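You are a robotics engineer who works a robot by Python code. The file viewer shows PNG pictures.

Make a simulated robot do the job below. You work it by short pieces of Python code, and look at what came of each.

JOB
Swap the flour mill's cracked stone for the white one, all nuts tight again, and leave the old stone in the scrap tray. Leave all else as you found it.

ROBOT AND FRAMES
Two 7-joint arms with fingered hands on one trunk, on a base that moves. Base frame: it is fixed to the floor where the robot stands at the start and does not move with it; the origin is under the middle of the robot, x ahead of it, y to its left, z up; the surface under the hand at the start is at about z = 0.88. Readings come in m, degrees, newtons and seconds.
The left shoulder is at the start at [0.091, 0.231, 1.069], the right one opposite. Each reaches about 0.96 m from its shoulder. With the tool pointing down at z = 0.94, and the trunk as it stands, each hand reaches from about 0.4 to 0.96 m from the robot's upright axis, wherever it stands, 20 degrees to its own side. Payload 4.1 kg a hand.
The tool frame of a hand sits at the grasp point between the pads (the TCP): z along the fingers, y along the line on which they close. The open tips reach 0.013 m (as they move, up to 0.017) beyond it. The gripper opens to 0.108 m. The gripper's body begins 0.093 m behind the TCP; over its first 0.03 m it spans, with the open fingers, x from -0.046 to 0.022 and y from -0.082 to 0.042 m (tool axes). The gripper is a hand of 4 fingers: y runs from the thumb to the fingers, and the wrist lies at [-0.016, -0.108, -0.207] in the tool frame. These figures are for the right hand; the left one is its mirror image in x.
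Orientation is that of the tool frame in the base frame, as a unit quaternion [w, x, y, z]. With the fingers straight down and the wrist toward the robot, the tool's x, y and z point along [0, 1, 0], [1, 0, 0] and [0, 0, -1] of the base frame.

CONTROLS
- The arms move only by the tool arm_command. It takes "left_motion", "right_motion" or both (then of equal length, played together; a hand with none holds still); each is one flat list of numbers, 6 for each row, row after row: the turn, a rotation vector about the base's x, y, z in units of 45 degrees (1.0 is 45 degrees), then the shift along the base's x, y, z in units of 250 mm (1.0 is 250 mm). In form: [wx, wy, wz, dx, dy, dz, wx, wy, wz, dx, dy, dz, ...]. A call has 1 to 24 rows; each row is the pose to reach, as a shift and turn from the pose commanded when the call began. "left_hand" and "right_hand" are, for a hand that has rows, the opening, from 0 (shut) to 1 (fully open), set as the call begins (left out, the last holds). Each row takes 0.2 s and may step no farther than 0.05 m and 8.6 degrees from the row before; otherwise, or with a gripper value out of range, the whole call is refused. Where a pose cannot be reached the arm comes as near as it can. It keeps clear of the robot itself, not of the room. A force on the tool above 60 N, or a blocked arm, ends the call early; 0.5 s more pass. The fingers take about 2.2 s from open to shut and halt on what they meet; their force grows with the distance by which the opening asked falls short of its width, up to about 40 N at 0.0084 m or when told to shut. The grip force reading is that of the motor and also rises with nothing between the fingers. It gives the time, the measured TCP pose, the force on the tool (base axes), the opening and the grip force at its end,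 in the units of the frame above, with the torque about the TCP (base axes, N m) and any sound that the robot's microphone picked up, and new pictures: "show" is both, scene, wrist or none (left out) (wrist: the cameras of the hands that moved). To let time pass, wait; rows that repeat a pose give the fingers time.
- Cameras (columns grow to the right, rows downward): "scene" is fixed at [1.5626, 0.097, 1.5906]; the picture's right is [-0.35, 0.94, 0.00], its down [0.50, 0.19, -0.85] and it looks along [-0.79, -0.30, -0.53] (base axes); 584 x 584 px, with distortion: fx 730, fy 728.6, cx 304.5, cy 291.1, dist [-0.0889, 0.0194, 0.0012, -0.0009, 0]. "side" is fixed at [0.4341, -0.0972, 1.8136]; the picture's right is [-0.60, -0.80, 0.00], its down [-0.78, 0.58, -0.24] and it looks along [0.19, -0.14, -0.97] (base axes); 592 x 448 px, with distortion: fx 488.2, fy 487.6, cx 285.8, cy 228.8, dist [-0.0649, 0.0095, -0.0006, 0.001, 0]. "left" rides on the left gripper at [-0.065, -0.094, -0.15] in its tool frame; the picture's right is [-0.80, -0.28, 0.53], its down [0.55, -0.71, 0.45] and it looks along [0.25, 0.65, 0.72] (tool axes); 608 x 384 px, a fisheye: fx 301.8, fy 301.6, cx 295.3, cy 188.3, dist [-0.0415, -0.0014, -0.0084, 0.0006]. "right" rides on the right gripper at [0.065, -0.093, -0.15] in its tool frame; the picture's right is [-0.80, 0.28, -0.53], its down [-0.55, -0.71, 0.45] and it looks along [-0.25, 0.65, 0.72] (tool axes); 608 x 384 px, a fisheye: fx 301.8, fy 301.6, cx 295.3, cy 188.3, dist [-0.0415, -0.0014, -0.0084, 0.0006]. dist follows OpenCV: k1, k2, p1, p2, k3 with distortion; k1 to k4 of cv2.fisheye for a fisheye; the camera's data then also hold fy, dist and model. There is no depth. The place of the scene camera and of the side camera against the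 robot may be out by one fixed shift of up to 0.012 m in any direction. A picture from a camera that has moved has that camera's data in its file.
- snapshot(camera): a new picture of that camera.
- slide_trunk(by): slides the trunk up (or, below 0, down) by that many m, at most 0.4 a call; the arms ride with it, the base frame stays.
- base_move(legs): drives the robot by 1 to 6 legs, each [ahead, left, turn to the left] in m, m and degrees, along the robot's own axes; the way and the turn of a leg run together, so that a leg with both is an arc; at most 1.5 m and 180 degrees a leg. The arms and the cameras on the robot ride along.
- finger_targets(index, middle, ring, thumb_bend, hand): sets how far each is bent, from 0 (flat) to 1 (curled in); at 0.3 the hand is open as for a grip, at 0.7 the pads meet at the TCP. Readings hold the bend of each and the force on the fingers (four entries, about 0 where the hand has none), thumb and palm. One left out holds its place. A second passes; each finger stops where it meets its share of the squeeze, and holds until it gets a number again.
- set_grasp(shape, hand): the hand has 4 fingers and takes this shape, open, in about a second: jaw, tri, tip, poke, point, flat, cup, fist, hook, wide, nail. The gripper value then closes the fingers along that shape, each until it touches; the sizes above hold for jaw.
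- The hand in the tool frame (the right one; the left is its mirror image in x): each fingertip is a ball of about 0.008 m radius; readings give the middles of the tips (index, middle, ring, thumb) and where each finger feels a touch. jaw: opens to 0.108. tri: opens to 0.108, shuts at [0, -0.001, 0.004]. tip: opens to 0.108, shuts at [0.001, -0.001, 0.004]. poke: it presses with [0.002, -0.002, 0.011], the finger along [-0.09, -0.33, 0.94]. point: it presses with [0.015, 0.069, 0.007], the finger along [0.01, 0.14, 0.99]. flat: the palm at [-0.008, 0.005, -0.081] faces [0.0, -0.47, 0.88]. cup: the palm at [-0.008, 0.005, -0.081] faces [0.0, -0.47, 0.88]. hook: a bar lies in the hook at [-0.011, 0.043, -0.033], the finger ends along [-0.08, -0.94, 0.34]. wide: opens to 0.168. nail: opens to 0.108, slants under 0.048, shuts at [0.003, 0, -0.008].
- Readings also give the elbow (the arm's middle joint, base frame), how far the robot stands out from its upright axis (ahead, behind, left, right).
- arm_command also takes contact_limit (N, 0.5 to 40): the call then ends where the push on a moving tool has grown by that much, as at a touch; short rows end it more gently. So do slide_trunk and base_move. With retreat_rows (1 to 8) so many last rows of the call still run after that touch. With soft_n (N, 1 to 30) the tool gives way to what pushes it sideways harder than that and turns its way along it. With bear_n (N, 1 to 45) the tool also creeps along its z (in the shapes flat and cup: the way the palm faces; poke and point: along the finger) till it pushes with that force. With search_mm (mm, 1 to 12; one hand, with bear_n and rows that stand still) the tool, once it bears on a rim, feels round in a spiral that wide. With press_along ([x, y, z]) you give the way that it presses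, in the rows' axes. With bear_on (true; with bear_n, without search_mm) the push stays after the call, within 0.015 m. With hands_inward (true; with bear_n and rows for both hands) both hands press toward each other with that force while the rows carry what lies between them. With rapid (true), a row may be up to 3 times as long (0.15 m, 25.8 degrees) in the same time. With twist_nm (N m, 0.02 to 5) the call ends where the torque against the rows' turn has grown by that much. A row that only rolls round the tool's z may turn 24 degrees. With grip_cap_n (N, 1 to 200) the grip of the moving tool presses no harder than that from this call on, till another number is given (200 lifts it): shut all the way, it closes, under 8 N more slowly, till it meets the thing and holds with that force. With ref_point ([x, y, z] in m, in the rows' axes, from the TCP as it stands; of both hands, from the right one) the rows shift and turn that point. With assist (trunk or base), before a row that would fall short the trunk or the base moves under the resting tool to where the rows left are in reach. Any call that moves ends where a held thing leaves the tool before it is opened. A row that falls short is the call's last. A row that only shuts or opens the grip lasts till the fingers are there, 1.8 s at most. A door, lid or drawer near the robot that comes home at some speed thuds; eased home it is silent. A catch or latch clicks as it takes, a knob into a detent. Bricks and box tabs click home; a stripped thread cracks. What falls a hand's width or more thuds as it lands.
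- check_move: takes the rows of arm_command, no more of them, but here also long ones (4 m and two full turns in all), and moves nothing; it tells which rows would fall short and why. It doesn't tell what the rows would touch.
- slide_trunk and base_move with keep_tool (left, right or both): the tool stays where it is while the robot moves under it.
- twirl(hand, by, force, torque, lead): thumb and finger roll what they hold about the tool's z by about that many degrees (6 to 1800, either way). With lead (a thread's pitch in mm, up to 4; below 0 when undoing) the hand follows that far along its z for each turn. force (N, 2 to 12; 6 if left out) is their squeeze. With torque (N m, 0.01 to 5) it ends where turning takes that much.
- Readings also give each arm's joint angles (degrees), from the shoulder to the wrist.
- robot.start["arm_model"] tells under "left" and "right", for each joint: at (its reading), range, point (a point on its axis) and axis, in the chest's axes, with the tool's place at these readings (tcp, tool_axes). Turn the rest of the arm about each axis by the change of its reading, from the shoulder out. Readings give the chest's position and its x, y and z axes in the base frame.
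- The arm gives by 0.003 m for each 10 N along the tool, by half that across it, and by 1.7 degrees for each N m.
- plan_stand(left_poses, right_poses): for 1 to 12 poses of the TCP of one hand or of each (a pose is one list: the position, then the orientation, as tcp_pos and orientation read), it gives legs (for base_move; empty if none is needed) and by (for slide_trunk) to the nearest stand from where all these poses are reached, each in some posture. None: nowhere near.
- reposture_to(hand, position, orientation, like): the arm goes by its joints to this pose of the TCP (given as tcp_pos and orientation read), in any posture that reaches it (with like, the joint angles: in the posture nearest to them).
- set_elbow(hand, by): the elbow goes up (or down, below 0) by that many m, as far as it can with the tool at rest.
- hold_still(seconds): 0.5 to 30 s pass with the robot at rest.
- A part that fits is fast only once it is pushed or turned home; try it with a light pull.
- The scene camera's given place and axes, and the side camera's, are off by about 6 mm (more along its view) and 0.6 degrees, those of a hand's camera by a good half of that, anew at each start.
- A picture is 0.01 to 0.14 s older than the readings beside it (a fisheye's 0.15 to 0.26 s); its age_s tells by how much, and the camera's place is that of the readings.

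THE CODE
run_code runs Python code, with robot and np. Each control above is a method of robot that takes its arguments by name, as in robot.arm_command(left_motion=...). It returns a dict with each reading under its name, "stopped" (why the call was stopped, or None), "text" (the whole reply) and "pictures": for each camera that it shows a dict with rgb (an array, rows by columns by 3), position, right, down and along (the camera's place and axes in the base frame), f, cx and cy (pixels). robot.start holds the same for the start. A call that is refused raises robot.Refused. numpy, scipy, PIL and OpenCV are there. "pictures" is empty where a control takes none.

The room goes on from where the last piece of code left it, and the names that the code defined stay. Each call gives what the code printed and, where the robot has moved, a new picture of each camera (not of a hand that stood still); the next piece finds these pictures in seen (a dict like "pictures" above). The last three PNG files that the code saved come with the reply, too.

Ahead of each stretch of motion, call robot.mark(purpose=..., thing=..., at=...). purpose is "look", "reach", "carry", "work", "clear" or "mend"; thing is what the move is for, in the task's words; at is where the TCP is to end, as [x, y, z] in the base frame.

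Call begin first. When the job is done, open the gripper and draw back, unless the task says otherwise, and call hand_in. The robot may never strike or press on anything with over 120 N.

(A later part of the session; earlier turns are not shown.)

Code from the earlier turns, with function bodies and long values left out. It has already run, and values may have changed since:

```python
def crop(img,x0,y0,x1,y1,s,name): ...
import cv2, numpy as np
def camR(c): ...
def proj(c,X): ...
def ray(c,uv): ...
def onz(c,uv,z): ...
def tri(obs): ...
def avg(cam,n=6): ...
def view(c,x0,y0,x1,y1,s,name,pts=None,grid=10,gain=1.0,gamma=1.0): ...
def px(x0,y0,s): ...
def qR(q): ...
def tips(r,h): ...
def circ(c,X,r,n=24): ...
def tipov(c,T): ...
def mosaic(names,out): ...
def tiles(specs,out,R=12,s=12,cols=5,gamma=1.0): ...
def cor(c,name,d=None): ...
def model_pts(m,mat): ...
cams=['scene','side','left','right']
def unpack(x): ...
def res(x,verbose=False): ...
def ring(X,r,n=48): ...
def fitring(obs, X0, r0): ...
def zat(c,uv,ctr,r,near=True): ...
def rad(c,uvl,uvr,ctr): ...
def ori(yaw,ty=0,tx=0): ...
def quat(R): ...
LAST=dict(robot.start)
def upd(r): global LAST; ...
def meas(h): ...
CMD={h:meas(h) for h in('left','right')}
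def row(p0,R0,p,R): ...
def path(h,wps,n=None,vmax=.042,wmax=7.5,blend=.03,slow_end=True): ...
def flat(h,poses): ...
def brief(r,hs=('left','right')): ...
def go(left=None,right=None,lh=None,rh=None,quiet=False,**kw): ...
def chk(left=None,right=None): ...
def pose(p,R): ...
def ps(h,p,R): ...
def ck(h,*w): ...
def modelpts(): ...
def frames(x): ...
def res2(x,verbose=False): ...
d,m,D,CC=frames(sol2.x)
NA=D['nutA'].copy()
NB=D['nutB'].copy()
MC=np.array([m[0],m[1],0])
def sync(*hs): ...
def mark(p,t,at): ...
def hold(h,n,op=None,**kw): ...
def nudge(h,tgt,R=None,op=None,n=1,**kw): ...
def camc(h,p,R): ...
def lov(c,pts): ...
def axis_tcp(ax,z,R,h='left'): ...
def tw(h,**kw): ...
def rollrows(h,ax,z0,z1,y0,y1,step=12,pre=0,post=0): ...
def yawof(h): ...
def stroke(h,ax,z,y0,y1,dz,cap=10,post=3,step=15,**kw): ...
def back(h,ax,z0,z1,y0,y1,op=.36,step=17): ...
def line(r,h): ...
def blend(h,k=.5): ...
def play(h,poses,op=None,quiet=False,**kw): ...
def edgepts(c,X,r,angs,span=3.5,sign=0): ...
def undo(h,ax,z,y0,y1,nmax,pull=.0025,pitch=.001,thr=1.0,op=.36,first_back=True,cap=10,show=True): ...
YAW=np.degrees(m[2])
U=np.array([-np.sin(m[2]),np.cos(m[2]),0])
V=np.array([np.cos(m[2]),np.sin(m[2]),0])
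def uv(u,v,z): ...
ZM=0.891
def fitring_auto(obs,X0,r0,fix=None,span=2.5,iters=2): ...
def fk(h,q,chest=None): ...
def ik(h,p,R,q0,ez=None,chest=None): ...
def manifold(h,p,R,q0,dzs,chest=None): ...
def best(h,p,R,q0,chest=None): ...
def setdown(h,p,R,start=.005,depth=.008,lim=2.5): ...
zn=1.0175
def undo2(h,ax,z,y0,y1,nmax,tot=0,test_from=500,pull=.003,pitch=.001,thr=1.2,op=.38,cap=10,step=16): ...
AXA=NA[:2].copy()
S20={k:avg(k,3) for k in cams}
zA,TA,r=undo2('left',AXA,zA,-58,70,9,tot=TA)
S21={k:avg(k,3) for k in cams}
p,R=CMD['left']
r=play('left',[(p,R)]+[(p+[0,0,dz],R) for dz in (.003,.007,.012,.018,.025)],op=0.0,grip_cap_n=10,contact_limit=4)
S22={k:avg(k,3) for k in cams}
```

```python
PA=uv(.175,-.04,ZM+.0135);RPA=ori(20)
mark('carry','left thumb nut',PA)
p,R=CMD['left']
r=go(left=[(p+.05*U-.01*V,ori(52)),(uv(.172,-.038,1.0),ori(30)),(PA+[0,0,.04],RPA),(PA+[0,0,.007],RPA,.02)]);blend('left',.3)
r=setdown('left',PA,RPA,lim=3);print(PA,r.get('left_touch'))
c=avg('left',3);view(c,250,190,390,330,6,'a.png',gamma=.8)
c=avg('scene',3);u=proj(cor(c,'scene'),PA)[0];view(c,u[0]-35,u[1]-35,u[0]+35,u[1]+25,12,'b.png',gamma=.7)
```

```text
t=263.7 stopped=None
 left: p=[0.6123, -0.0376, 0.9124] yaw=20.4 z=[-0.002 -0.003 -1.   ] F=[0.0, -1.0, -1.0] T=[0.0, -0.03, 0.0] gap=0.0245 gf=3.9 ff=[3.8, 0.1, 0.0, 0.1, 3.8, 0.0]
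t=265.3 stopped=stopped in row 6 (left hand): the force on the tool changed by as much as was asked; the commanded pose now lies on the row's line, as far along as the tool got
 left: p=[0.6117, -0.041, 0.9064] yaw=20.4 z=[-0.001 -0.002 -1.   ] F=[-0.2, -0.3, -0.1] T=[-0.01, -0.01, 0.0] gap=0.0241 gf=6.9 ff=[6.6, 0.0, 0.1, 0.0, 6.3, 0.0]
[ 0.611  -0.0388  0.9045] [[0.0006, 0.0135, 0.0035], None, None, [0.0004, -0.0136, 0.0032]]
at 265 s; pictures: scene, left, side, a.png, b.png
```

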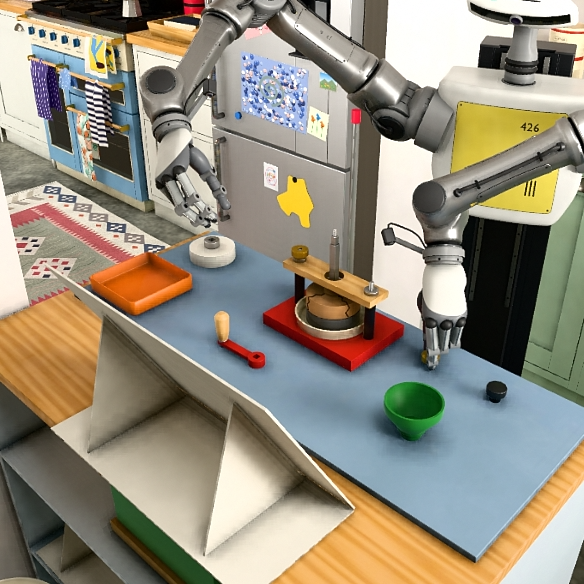

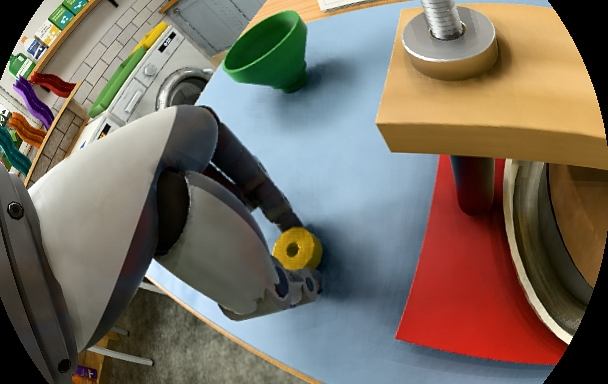

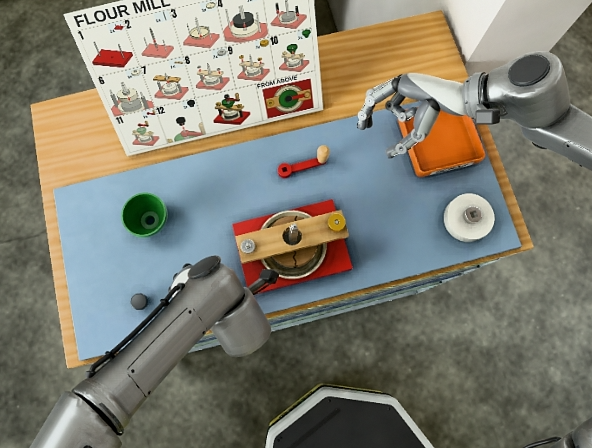

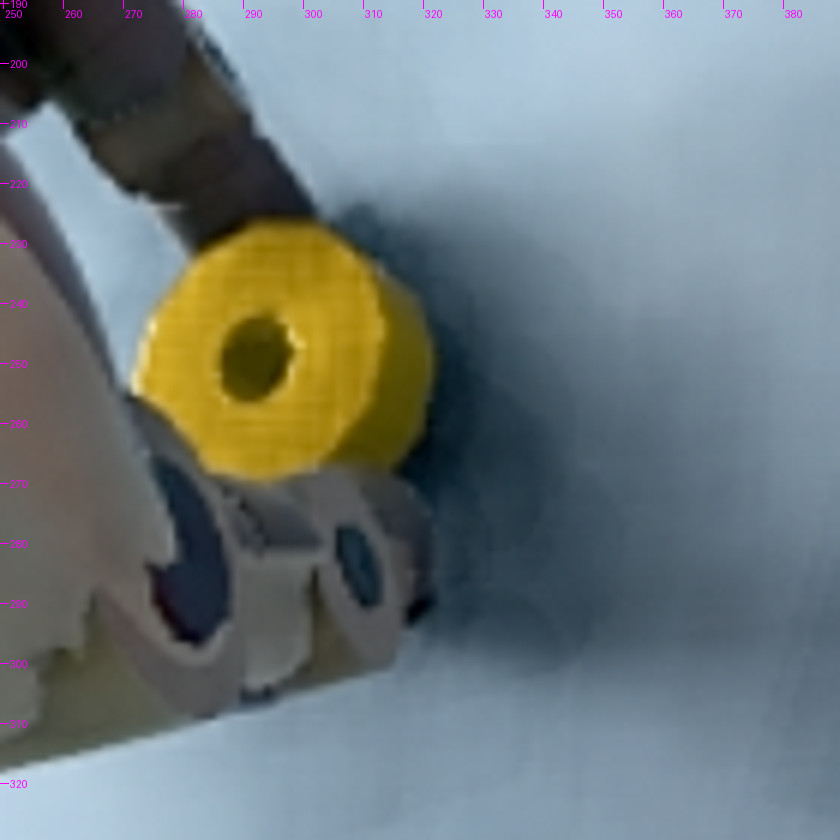

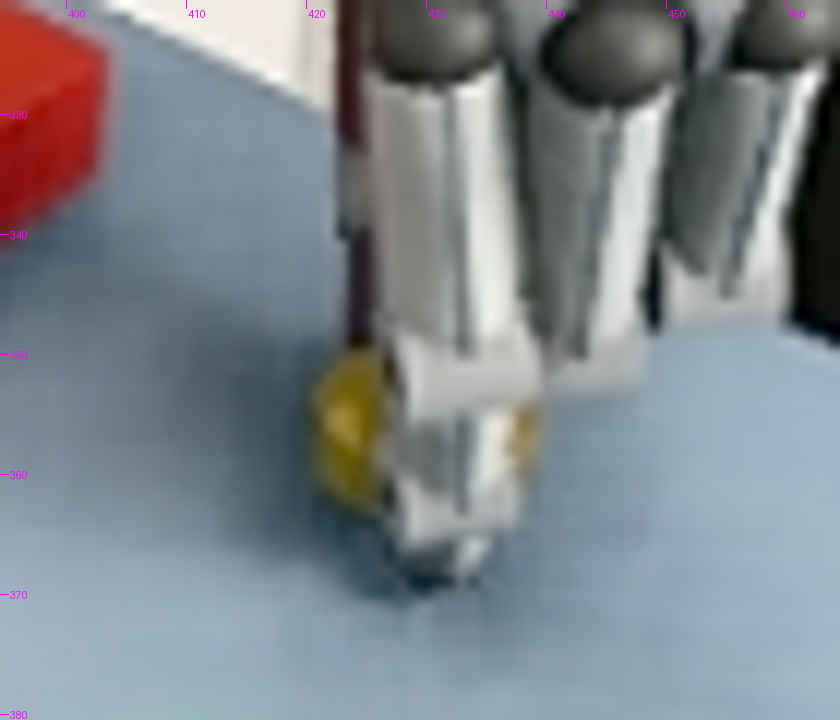

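```python
APLACE=(np.array([.6116,-.0400,.9062]),RPA)
p,R=CMD['left']
mark('clear','left thumb nut',uv(.2,-.02,1.06))
r=play('left',[(p,R),(p+[0,0,.006],R),(p+[0,0,.03],R),(p+[0,0,.065],ori(15)),(p+[0,0,.10]+.005*U,ori(8)),(p+[0,0,.135]+.015*U,ori(0)),(p+[0,0,.155]+.02*U,ori(-6))],op=.42);blend('left',.3)
q0=np.array(LAST['right_joint angles'])
for y,like in ((10,[70,80,-50,125,95,-65,45]),(30,[60,80,-40,120,100,-65,20])):
    pe=uv(-.13,0,1.15);q1,e,mg,el=best('right',pe,ori(y),np.array(like,float));print(y,np.round(q1),e,mg,el)
    for t in np.linspace(0,1,7):
        a,b,pts=fk('right',q0+(q1-q0)*t);print('   ',np.round([(a-MC)@U,(a-MC)@V,a[2]],3),np.round(b.apply([0,0,1]),2),'elbow',np.round(pts[3],2))
q=q1
for y in (-20,-10,0,30,60,90,110,130,150):
    q,e,mg,el=best('right',axis_tcp(NB,zn,ori(y),'right'),ori(y),q);print(y,np.round(q),e,mg,np.round(el,2))
```

```text
t=268.4 stopped=None
 left: p=[0.6212, -0.0185, 1.06] yaw=-6.2 z=[ 0.004  0.004 -1.   ] F=[0.1, -0.4, 0.5] T=[0.01, -0.02, -0.02] gap=0.0434 gf=0.0 ff=[0.0, 0.1, 0.0, 0.0, 0.1, 0.0]
10 [ 74.  97. -42. 131.  92. -76.  49.] 0.0 13 [ 0.1864 -0.5921  1.2479]
    [-0.169  0.098  1.103] [-0.    0.64 -0.76] elbow [ 0.18 -0.52  1.37]
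    [-0.203  0.146  1.175] [ 0.36  0.56 -0.75] elbow [ 0.13 -0.54  1.36]
    [-0.237  0.167  1.212] [ 0.55  0.44 -0.71] elbow [ 0.09 -0.57  1.33]
    [-0.244  0.165  1.209] [ 0.58  0.35 -0.74] elbow [ 0.09 -0.59  1.29]
    [-0.214  0.136  1.185] [ 0.45  0.31 -0.84] elbow [ 0.1  -0.6   1.26]
    [-0.165  0.078  1.161] [ 0.23  0.23 -0.95] elbow [ 0.14 -0.6   1.24]
    [-0.13  0.    1.15] [-0.  0. -1.] elbow [ 0.19 -0.59  1.25]
30 [ 66.  96. -33. 125. 104. -72.  23.] 0.0 19 [ 0.1862 -0.5958  1.2345]
    [-0.169  0.098  1.103] [-0.    0.64 -0.76] elbow [ 0.18 -0.52  1.37]
    [-0.203  0.151  1.18 ] [ 0.37  0.55 -0.75] elbow [ 0.13 -0.54  1.36]
    [-0.242  0.176  1.219] [ 0.57  0.41 -0.72] elbow [ 0.1  -0.57  1.33]
    [-0.254  0.175  1.215] [ 0.58  0.31 -0.76] elbow [ 0.09 -0.59  1.29]
    [-0.226  0.146  1.188] [ 0.44  0.27 -0.86] elbow [ 0.11 -0.6   1.26]
    [-0.173  0.084  1.162] [ 0.2   0.21 -0.96] elbow [ 0.14 -0.6   1.24]
    [-0.13  0.    1.15] [-0.  0. -1.] elbow [ 0.19 -0.6   1.23]
-20 [ 86.  84. -78. 141.  63. -84.  99.] 0.0 3 [ 0.27 -0.56  1.24]
-10 [ 78.  86. -69. 141.  63. -79.  87.] 0.0 3 [ 0.26 -0.57  1.22]
0 [ 67.  86. -56. 140.  65. -76.  75.] 0.0 4 [ 0.25 -0.58  1.2 ]
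30 [ 55.  88. -41. 134.  81. -63.  35.] 0.0 10 [ 0.22 -0.59  1.18]
60 [ 53.  84. -34. 123. 106. -65.  -7.] 0.0 21 [ 0.24 -0.59  1.16]
90 [ 60.  78. -38. 111. 123. -79. -42.] 0.0 33 [ 0.28 -0.57  1.16]
110 [ 71.  76. -51. 103. 132. -86. -63.] 0.0 29 [ 0.31 -0.55  1.18]
130 [ 85.  73. -68.  97. 139. -93. -84.] 0.0 22 [ 0.33 -0.53  1.22]
150 [  97.   69.  -85.   93.  143.  -99. -105.] 0.0 16 [ 0.35 -0.49  1.26]
at 268 s; pictures: scene, left, side
```

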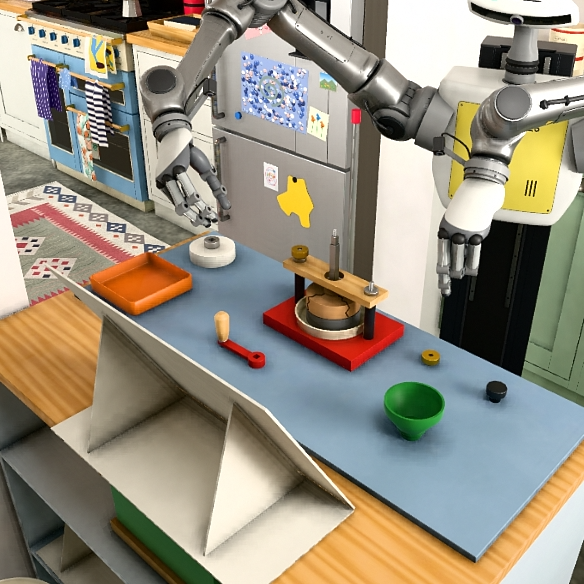

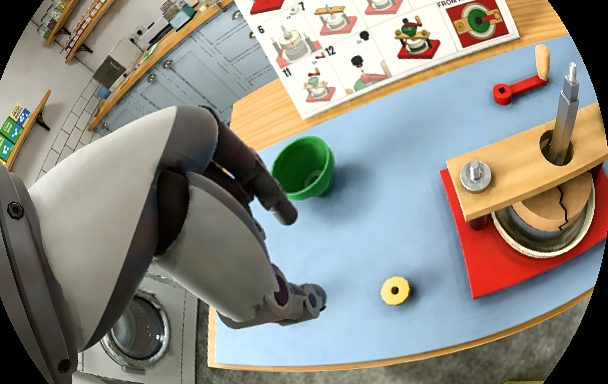

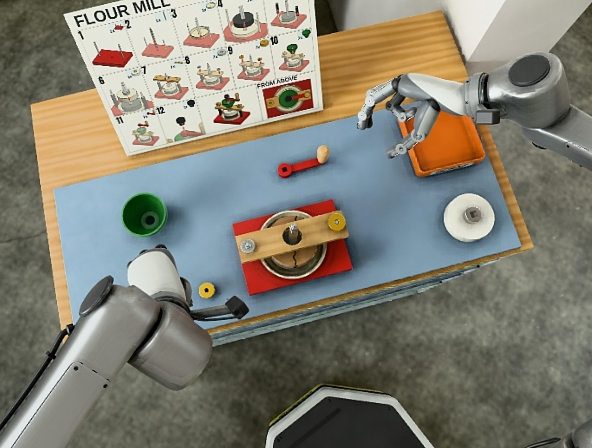

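```python
pe=uv(-.11,0,1.13)
mark('reach','right thumb nut',NB)
q1=best('right',pe,ori(10),np.array([70,80,-50,125,95,-65,45.]))[0]
r=upd(robot.reposture_to(hand='right',position=[float(x) for x in pe],orientation=[float(x) for x in quat(ori(10))],like=[float(x) for x in q1]));brief(r,['right']);print(pe,r['right_joint angles'])
r=upd(robot.set_grasp(shape='tip',hand='right'));print(r['right_tcp_pos'])
CMD['right']=(pe,ori(10));blend('right',.3)
AXB=NB[:2].copy()
R=ori(2);pb=axis_tcp(AXB,zn,R,'right')
for y in (-5,2,100,125,145): print(y,ck('right',(pb,R),(axis_tcp(AXB,zn,ori(y),'right'),ori(y))))
```

```text
t=272.2 stopped=None
 right: p=[0.5372, -0.3173, 1.1305] yaw=9.8 z=[ 0.  0. -1.] F=[0.2, -0.2, -0.4] T=[0.0, 0.04, -0.01] gap=0.0461 gf=0.0 ff=[0.1, 0.1, 0.1, 0.0, 0.0, 0.0]
[ 0.537 -0.317  1.13 ] [73.4, 94.0, -43.5, 133.0, 88.7, -76.2, 52.8]
[0.5375, -0.3172, 1.1307]
-5 every row is in reach
2 every row is in reach
100 every row is in reach
125 every row is in reach
145 every row is in reach
at 273 s; pictures: scene, right, side
```

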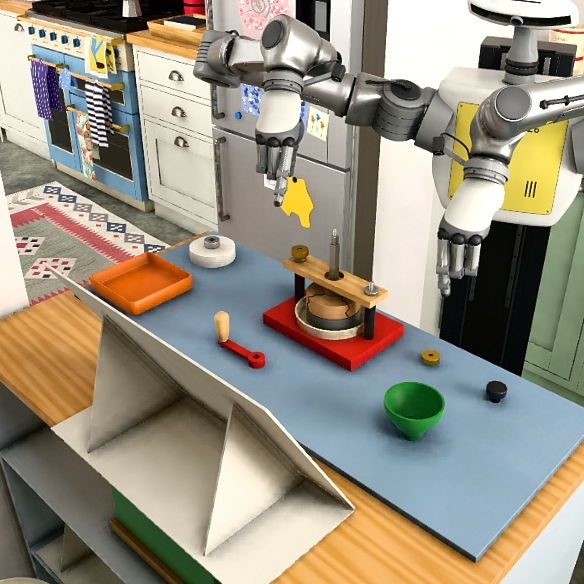

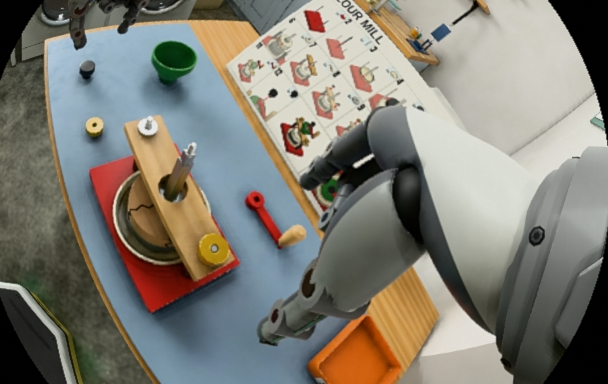

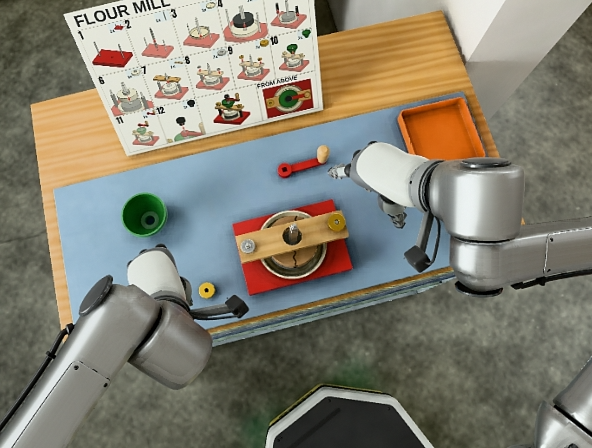

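```python
def stud(c,guess,R=4):
    g=c['rgb'].astype(float);u=np.round(guess).astype(int);w=g[u[1]-R:u[1]+R+1,u[0]-R:u[0]+R+1,2];w=np.clip(w-(w.max()+w.min())/2,0,None)
    yy,xx=np.mgrid[-R:R+1,-R:R+1];return u+np.array([(w*xx).sum(),(w*yy).sum()])/w.sum()
S23={k:avg(k,3) for k in cams};c=cor(S23['right'],'right');g=proj(c,NB)[0];s_=stud(c,g);print(g,s_,onz(c,s_,NB[2]))
R=ori(0);pb=axis_tcp(AXB,zn,R,'right')
r=go(right=[(pb+[0,0,.045],R,.025),(pb+[0,0,.015],R,.02),(pb,R,.01)],rh=.42);blend('right',.25);print(pb)
mark('work','right thumb nut',pb)
r=hold('right',2,0.0,grip_cap_n=18);print(r['right_fingertips'],r.get('right_touch'),r.get('right_mean force'))
view(avg('right',3),230,190,370,330,6,'a.png',gamma=.8)
```

```text
[213.7064 248.0867] [213.8555 248.1055] [ 0.5496 -0.2874  1.023 ]
t=275.1 stopped=None
 right: p=[0.5499, -0.2862, 1.0207] yaw=0.3 z=[-0.004  0.001 -1.   ] F=[-0.7, 0.0, 0.0] T=[-0.01, 0.02, -0.01] gap=0.0434 gf=0.2 ff=[0.0, 0.0, 0.1, 0.0, 0.1, 0.0]
[ 0.5495 -0.2861  1.021 ]
t=276.9 stopped=None
 right: p=[0.5494, -0.2866, 1.0195] yaw=0.3 z=[-0.004  0.001 -1.   ] F=[0.2, -0.6, 0.6] T=[0.0, -0.04, 0.01] gap=0.0229 gf=17.4 ff=[16.7, 0.1, 0.0, 0.1, 15.2, 0.1]
[[-0.0002, 0.018, 0.0037], [-0.0098, -0.0046, -0.0579], [-0.0273, -0.0062, -0.0658], [-0.0013, -0.0203, 0.0033]] [[0.0003, 0.0137, 0.0046], None, None, [-0.0011, -0.0137, 0.0034]] [0.42, -0.07, 0.01]
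at 277 s; pictures: scene, right, side, a.png
```

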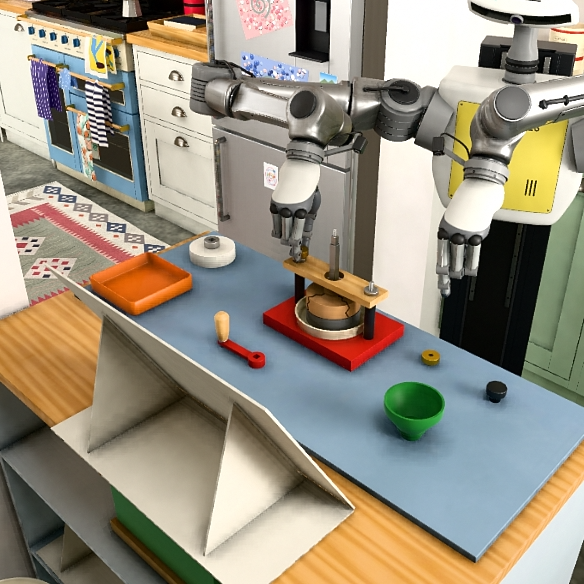

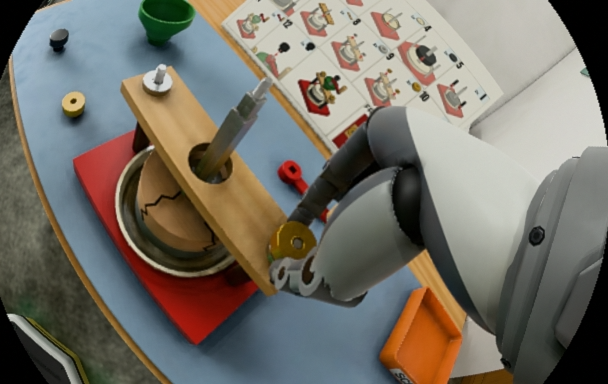

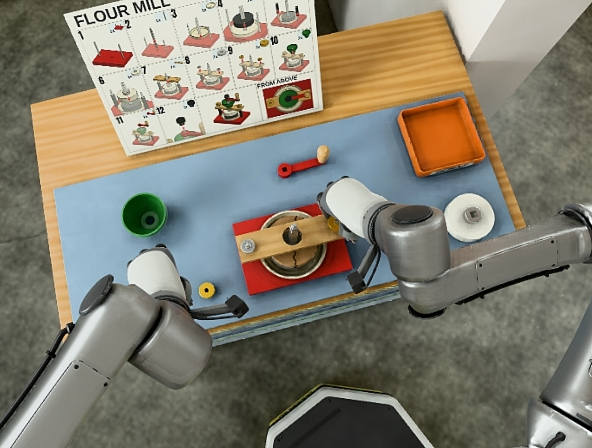

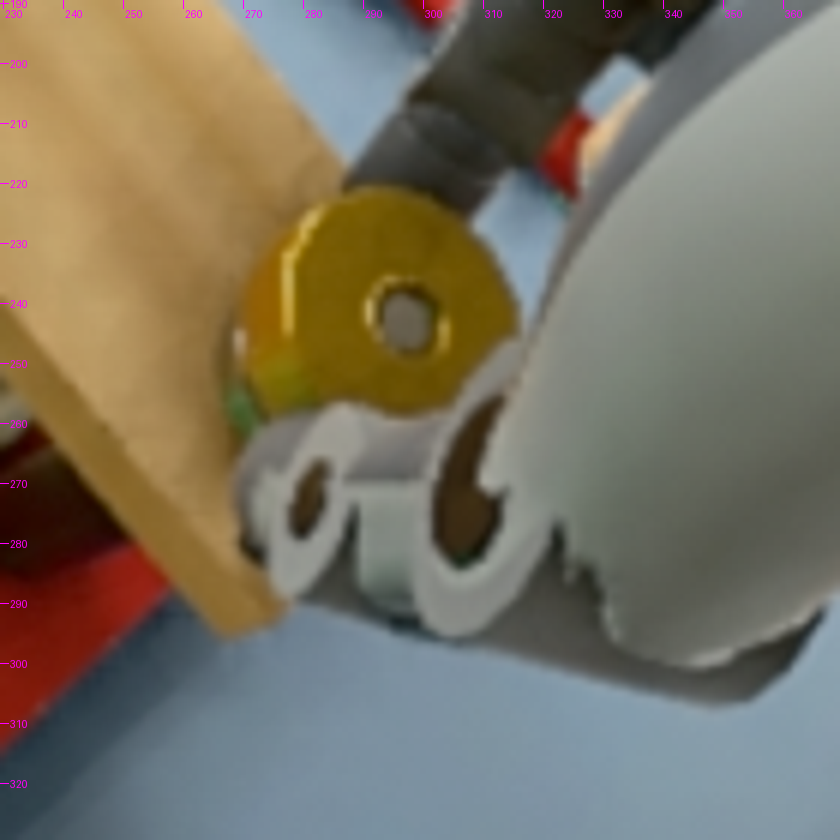

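```python
r=play('right',rollrows('right',AXB,zn,zn+.0003,0,112,step=11),twist_nm=.4)
print(r['right_joint angles'])
S24={k:avg(k,3) for k in cams}
view(S24['scene'],265,170,385,300,8,'a.png',gamma=.7)
view(S24['left'],450,0,608,200,5,'b.png',gamma=.8)
```

```text
t=279.9 stopped=None
 right: p=[0.5469, -0.2865, 1.0208] yaw=111.9 z=[ 0.001  0.006 -1.   ] F=[1.8, -1.5, 0.9] T=[0.01, 0.02, -0.02] gap=0.0227 gf=17.8 ff=[15.0, 0.0, 0.0, 0.0, 17.5, 0.1]
[67.0, 74.3, -43.8, 103.8, 130.5, -89.8, -61.8]
at 280 s; pictures: scene, right, side, a.png, b.png
```

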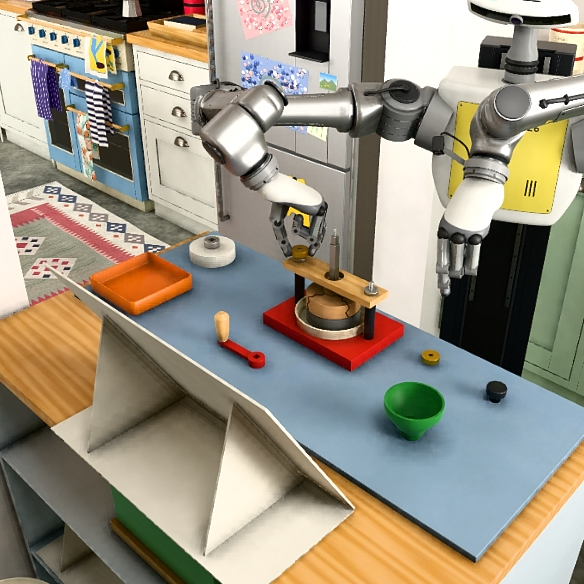

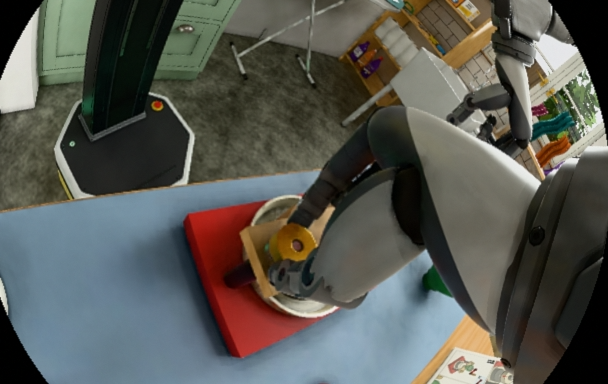

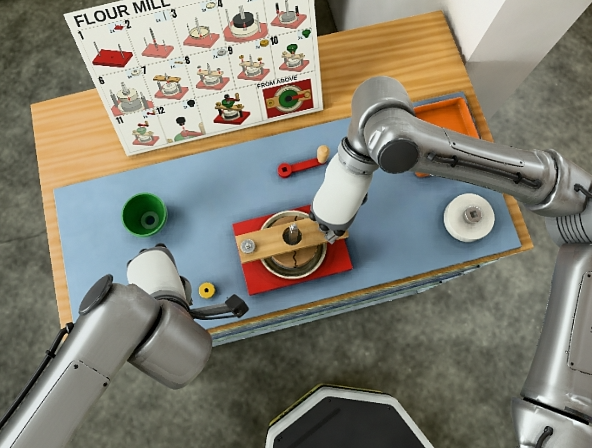

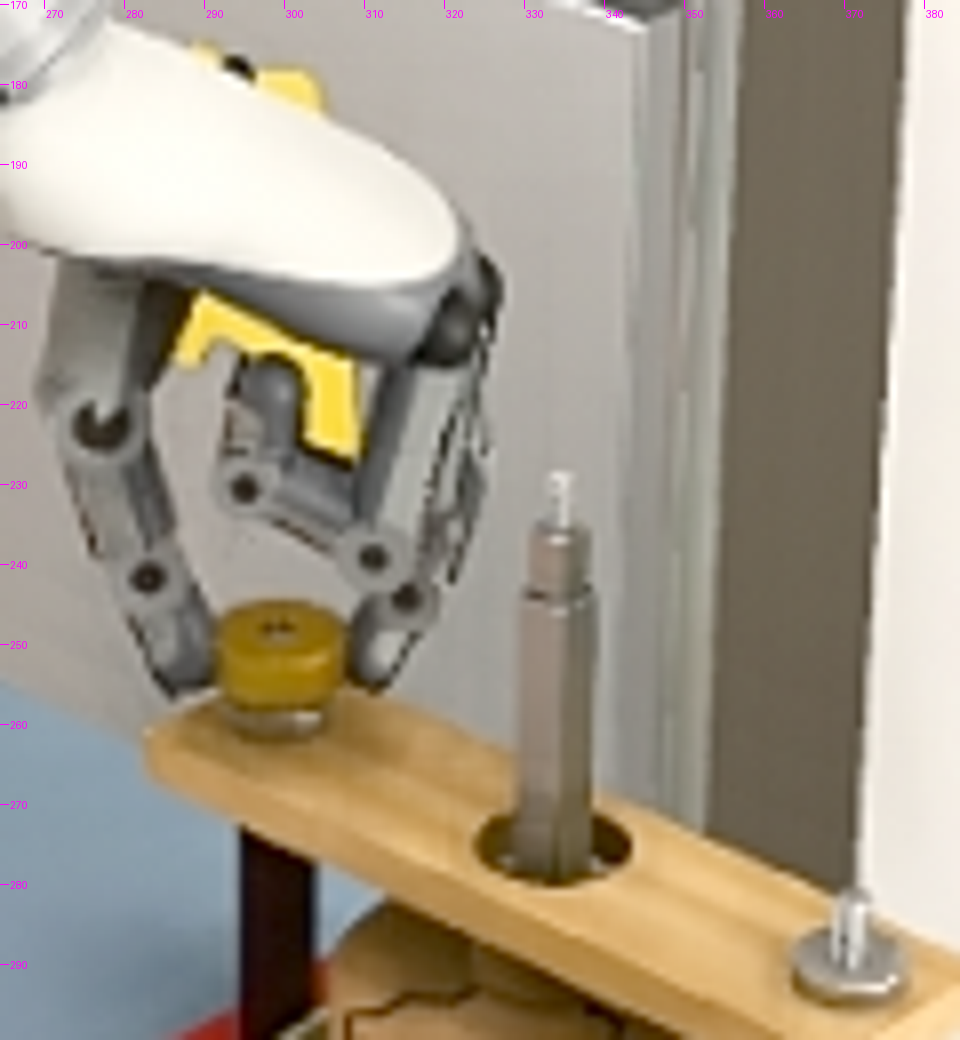

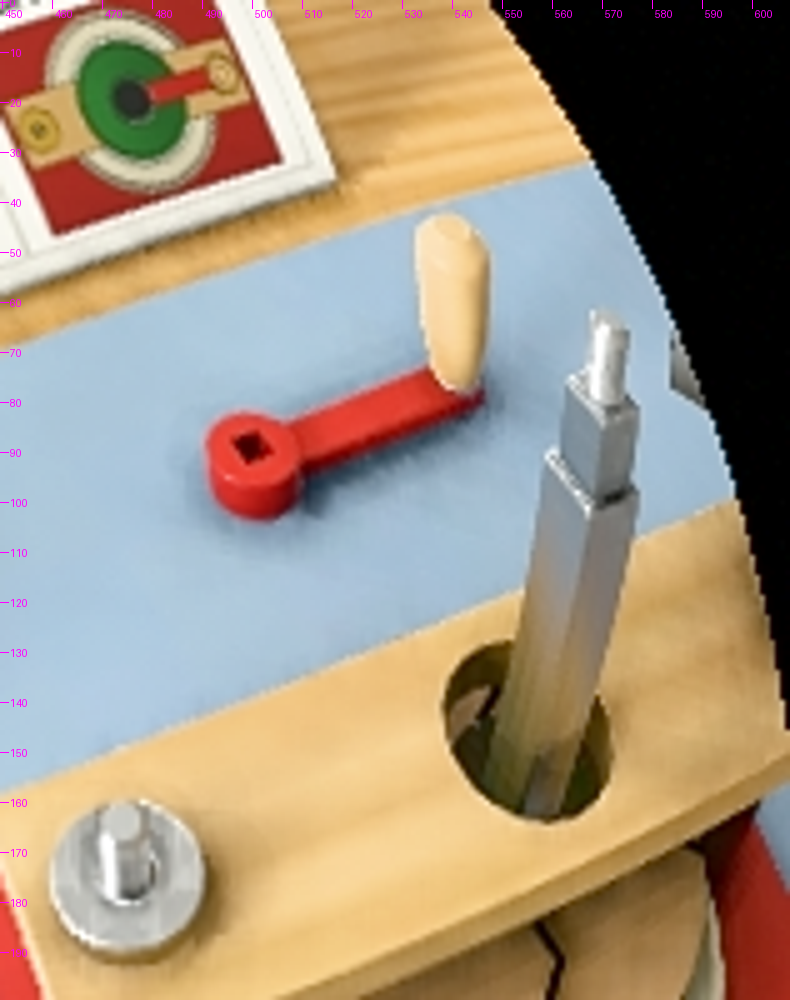

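```python
r=play('right',rollrows('right',AXB,zn+.0003,zn+.0004,112,143,step=14),grip_cap_n=10);print(r['right_joint angles'])
zB,TB,r=undo2('right',AXB,zn+.0004,0,143,9,tot=143,test_from=990)
S25={k:avg(k,3) for k in cams};ST25=dict(LAST)
view(S25['scene'],265,200,345,280,12,'a.png',gamma=.7)
view(S25['right'],230,190,370,330,6,'b.png',gamma=.8)
```

```text
t=281.1 stopped=None
 right: p=[0.5484, -0.2885, 1.0219] yaw=142.7 z=[-0.004  0.    -1.   ] F=[1.0, 0.9, -2.4] T=[0.01, 0.02, -0.02] gap=0.0214 gf=9.7 ff=[9.4, 0.0, 0.0, 0.0, 9.0, 0.0]
[72.0, 66.2, -46.8, 96.1, 132.9, -108.7, -84.3]
286 287.3 None [0.5493, -0.2881, 1.0212] 143.0 gap 0.0232 ff 10.4 mean None T [0.02, -0.01, -0.03] []
      F [-2.1, -0.2, 0.1] tips [0.0003, 0.0188, 0.0038] [-0.0012, -0.0195, 0.0028]
429 293.4 None [0.5477, -0.2892, 1.0219] 143.1 gap 0.0231 ff 5.6 mean None T [0.03, 0.03, -0.03] []
      F [0.8, 2.0, 0.0] tips [-0.0003, 0.0194, 0.0039] [-0.0015, -0.0202, 0.0039]
572 300.4 None [0.5471, -0.2885, 1.0235] 143.0 gap 0.0193 ff 11.6 mean None T [-0.01, 0.03, -0.01] []
      F [-2.1, 0.4, 1.6] tips [0.0012, 0.0172, 0.0054] [-0.0011, -0.022, 0.0033]
715 307.8 None [0.5478, -0.2867, 1.0229] 143.3 gap 0.0249 ff 8.8 mean None T [0.01, -0.01, -0.07] []
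      F [1.1, -0.3, 0.4] tips [-0.0006, 0.018, 0.004] [-0.001, -0.0195, 0.0035]
858 313.9 None [0.5483, -0.288, 1.0226] 143.0 gap 0.0222 ff 9.3 mean None T [0.05, 0.04, -0.03] []
      F [-0.6, 3.4, -0.2] tips [0.0002, 0.0179, 0.0049] [-0.0011, -0.0198, 0.0035]
1001 321.8 None [0.5496, -0.2879, 1.0255] 143.1 gap 0.0236 ff 9.8 mean [-3.9, 0.2, -4.71] T [0.03, 0.0, -0.01] []
      F [-2.6, 0.4, -2.9] tips [-0.0009, 0.0184, 0.004] [-0.0007, -0.0199, 0.0026]
1144 328.5 None [0.5485, -0.2888, 1.0248] 142.9 gap 0.0231 ff 10.0 mean [-3.1, 0.71, -4.32] T [0.03, 0.06, -0.03] []
      F [-3.3, 0.9, -4.2] tips [0.0, 0.0192, 0.0054] [-0.0011, -0.0195, 0.002]
1287 335.7 None [0.5478, -0.2886, 1.0272] 143.1 gap 0.0223 ff 8.7 mean [-0.88, -0.45, -0.66] T [0.01, 0.02, 0.01] []
      F [-0.7, -0.3, 0.2] tips [-0.001, 0.0179, 0.0054] [-0.0021, -0.0214, 0.0038]
at 336 s; pictures: scene, right, side, a.png, b.png
```

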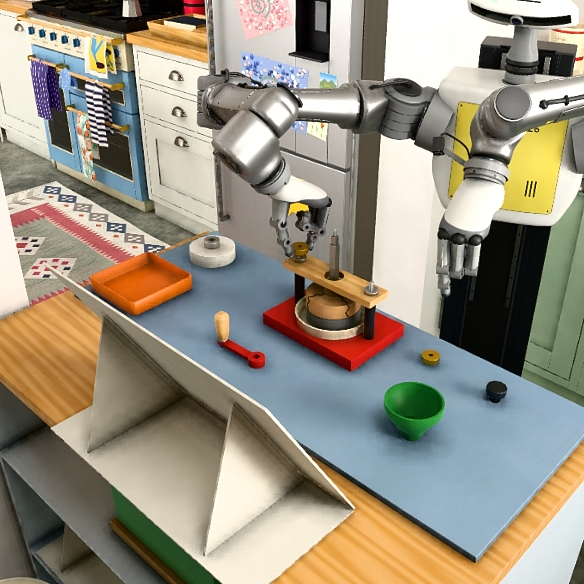

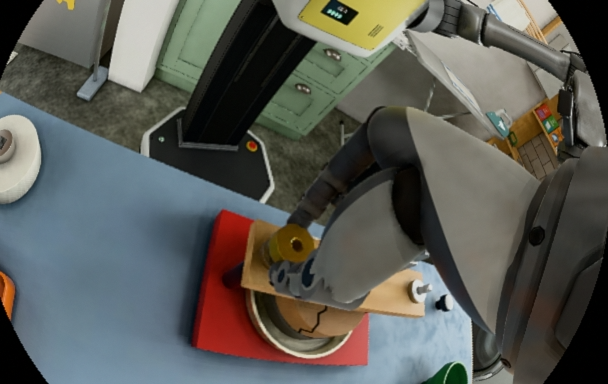

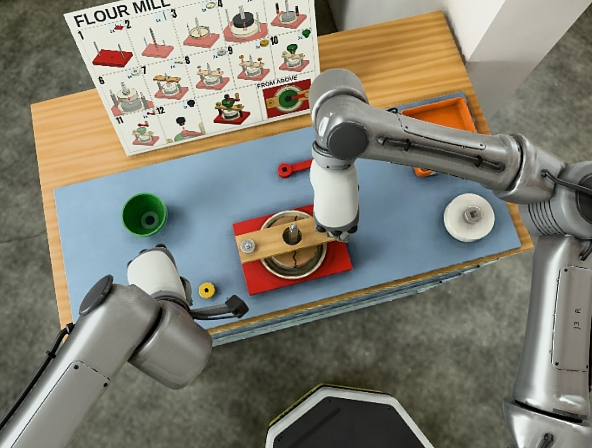

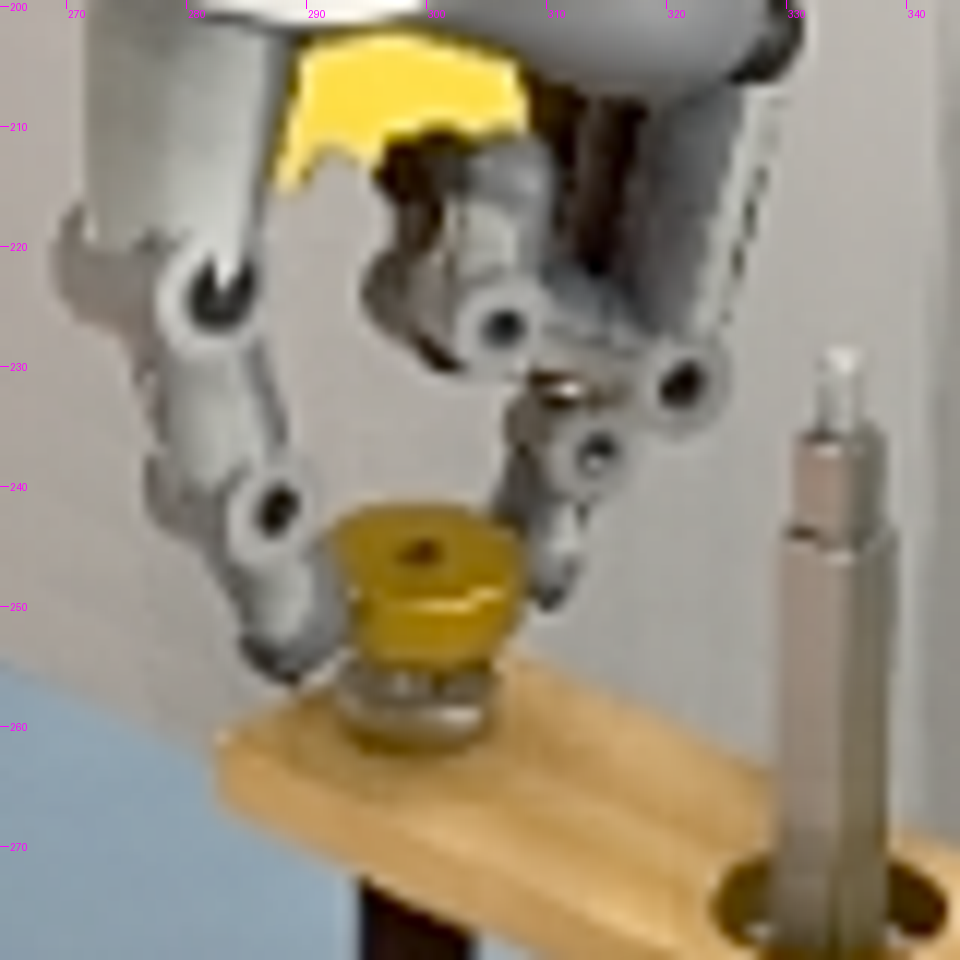

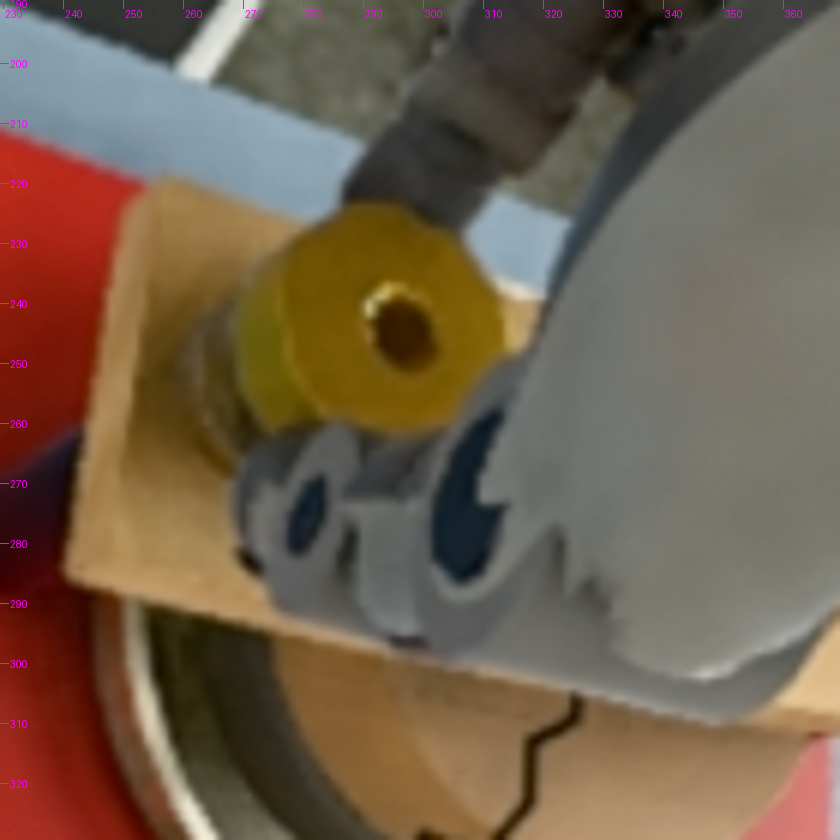

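```python
NB_OFF=(CMD['right'],meas('right'));p,R=CMD['right']
mark('carry','right thumb nut',p+[0,0,.025])
r=play('right',[(p,R)]+[(p+[0,0,dz],R) for dz in (.003,.007,.012,.018,.024)],op=0.0,grip_cap_n=10,contact_limit=4)
S26={k:avg(k,3) for k in cams};ST26=dict(LAST)
view(S26['scene'],265,200,345,280,12,'a.png',gamma=.7)
PB=uv(-.19,-.02,ZM+.0150);RPB=ori(80)
RBR=ori(YAW);pbr=uv(.040,0,.9968+.0035)
p,R=CMD['right']
Rw=[(p-.05*U,ori(125)),(uv(-.187,-.018,1.0),ori(92)),(PB+[0,0,.04],RPB),(PB+[0,0,.007],RPB,.02)]
Lw=[(uv(.10,-.01,1.065),RBR),(pbr+[0,0,.04]+.006*U,RBR,.02)]
print(ck('right',*[w[:2] for w in Rw]),ck('left',*[w[:2] for w in Lw]),ck('left',(pbr,RBR),(pbr+[0,0,.115],RBR),(uv(.25,-.04,1.115),RBR)))
```

```text
t=337.5 stopped=None
 right: p=[0.55, -0.2889, 1.0527] yaw=143.0 z=[-0.002 -0.001 -1.   ] F=[0.5, -1.2, -1.5] T=[-0.01, 0.0, -0.01] gap=0.0222 gf=10.1 ff=[9.1, 0.0, 0.1, 0.0, 9.2, 0.0]
every row is in reach every row is in reach every row is in reach
at 337 s; pictures: scene, right, side, a.png
```

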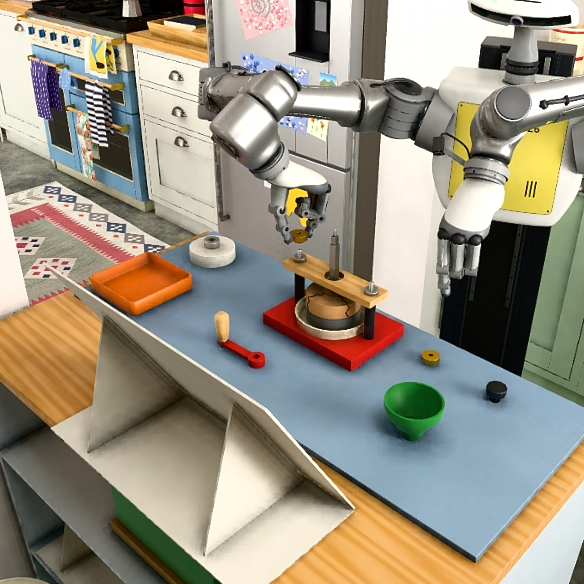

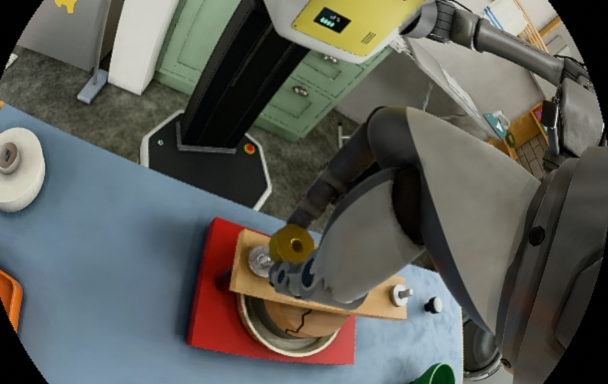

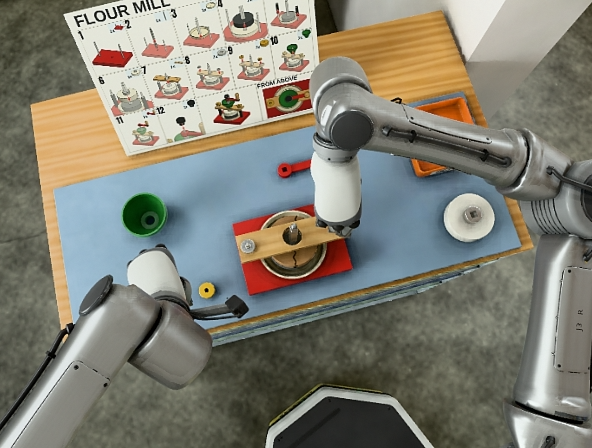

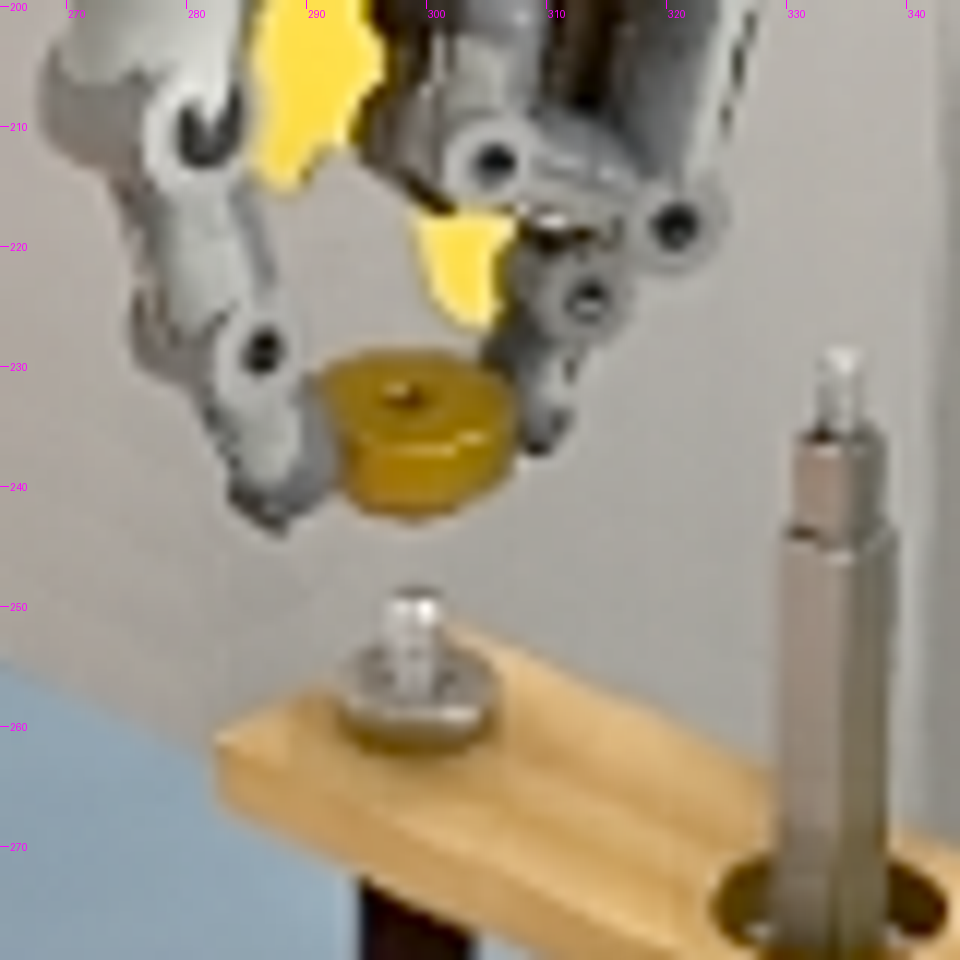

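```python
r=upd(robot.set_grasp(shape='jaw',hand='left'))
mark('carry','right thumb nut',PB)
r=go(right=Rw,left=Lw,lh=.66);blend('right',.3);blend('left',.3)
r=setdown('right',PB,RPB,lim=3);print(PB,r.get('right_touch'))
S27={k:avg(k,3) for k in cams};ST27=dict(LAST)
c=cor(S27['left'],'left');view(c,200,90,480,384,4,'a.png',proj(c,np.array([D[k] for k in D if k[0]=='r' and k[-1]!='b']+[NA,NB])),gamma=.8)
view(S27['scene'],240,180,420,340,6,'b.png',gamma=.7)
```

```text
t=341.3 stopped=None
 left: p=[0.5965, -0.1743, 1.0384] yaw=-23.0 z=[-0.009 -0.001 -1.   ] F=[0.1, 0.0, 0.2] T=[0.02, -0.02, 0.02] gap=0.07 gf=0.0 ff=[0.1, 0.0, 0.0, 0.1, 0.1, 0.0]
 right: p=[0.4867, -0.3839, 0.9134] yaw=80.2 z=[ 0.001  0.006 -1.   ] F=[-0.2, 0.2, -1.1] T=[-0.01, -0.01, 0.03] gap=0.022 gf=10.3 ff=[9.1, 0.0, 0.0, 0.0, 8.9, 0.1]
t=343.0 stopped=stopped in row 6 (right hand): the force on the tool changed by as much as was asked; the commanded pose now lies on the row's line, as far along as the tool got
 right: p=[0.4874, -0.3837, 0.9051] yaw=79.8 z=[ 0.004 -0.    -1.   ] F=[0.3, 0.0, 2.0] T=[0.04, 0.0, 0.0] gap=0.0224 gf=10.3 ff=[10.5, 0.0, 0.0, 0.0, 9.0, 0.1]
[ 0.4875 -0.3829  0.906 ] [[0.0002, 0.0131, 0.0059], None, None, [0.0, -0.0154, 0.0034]]
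at 343 s; pictures: scene, right, left, side, a.png, b.png
```

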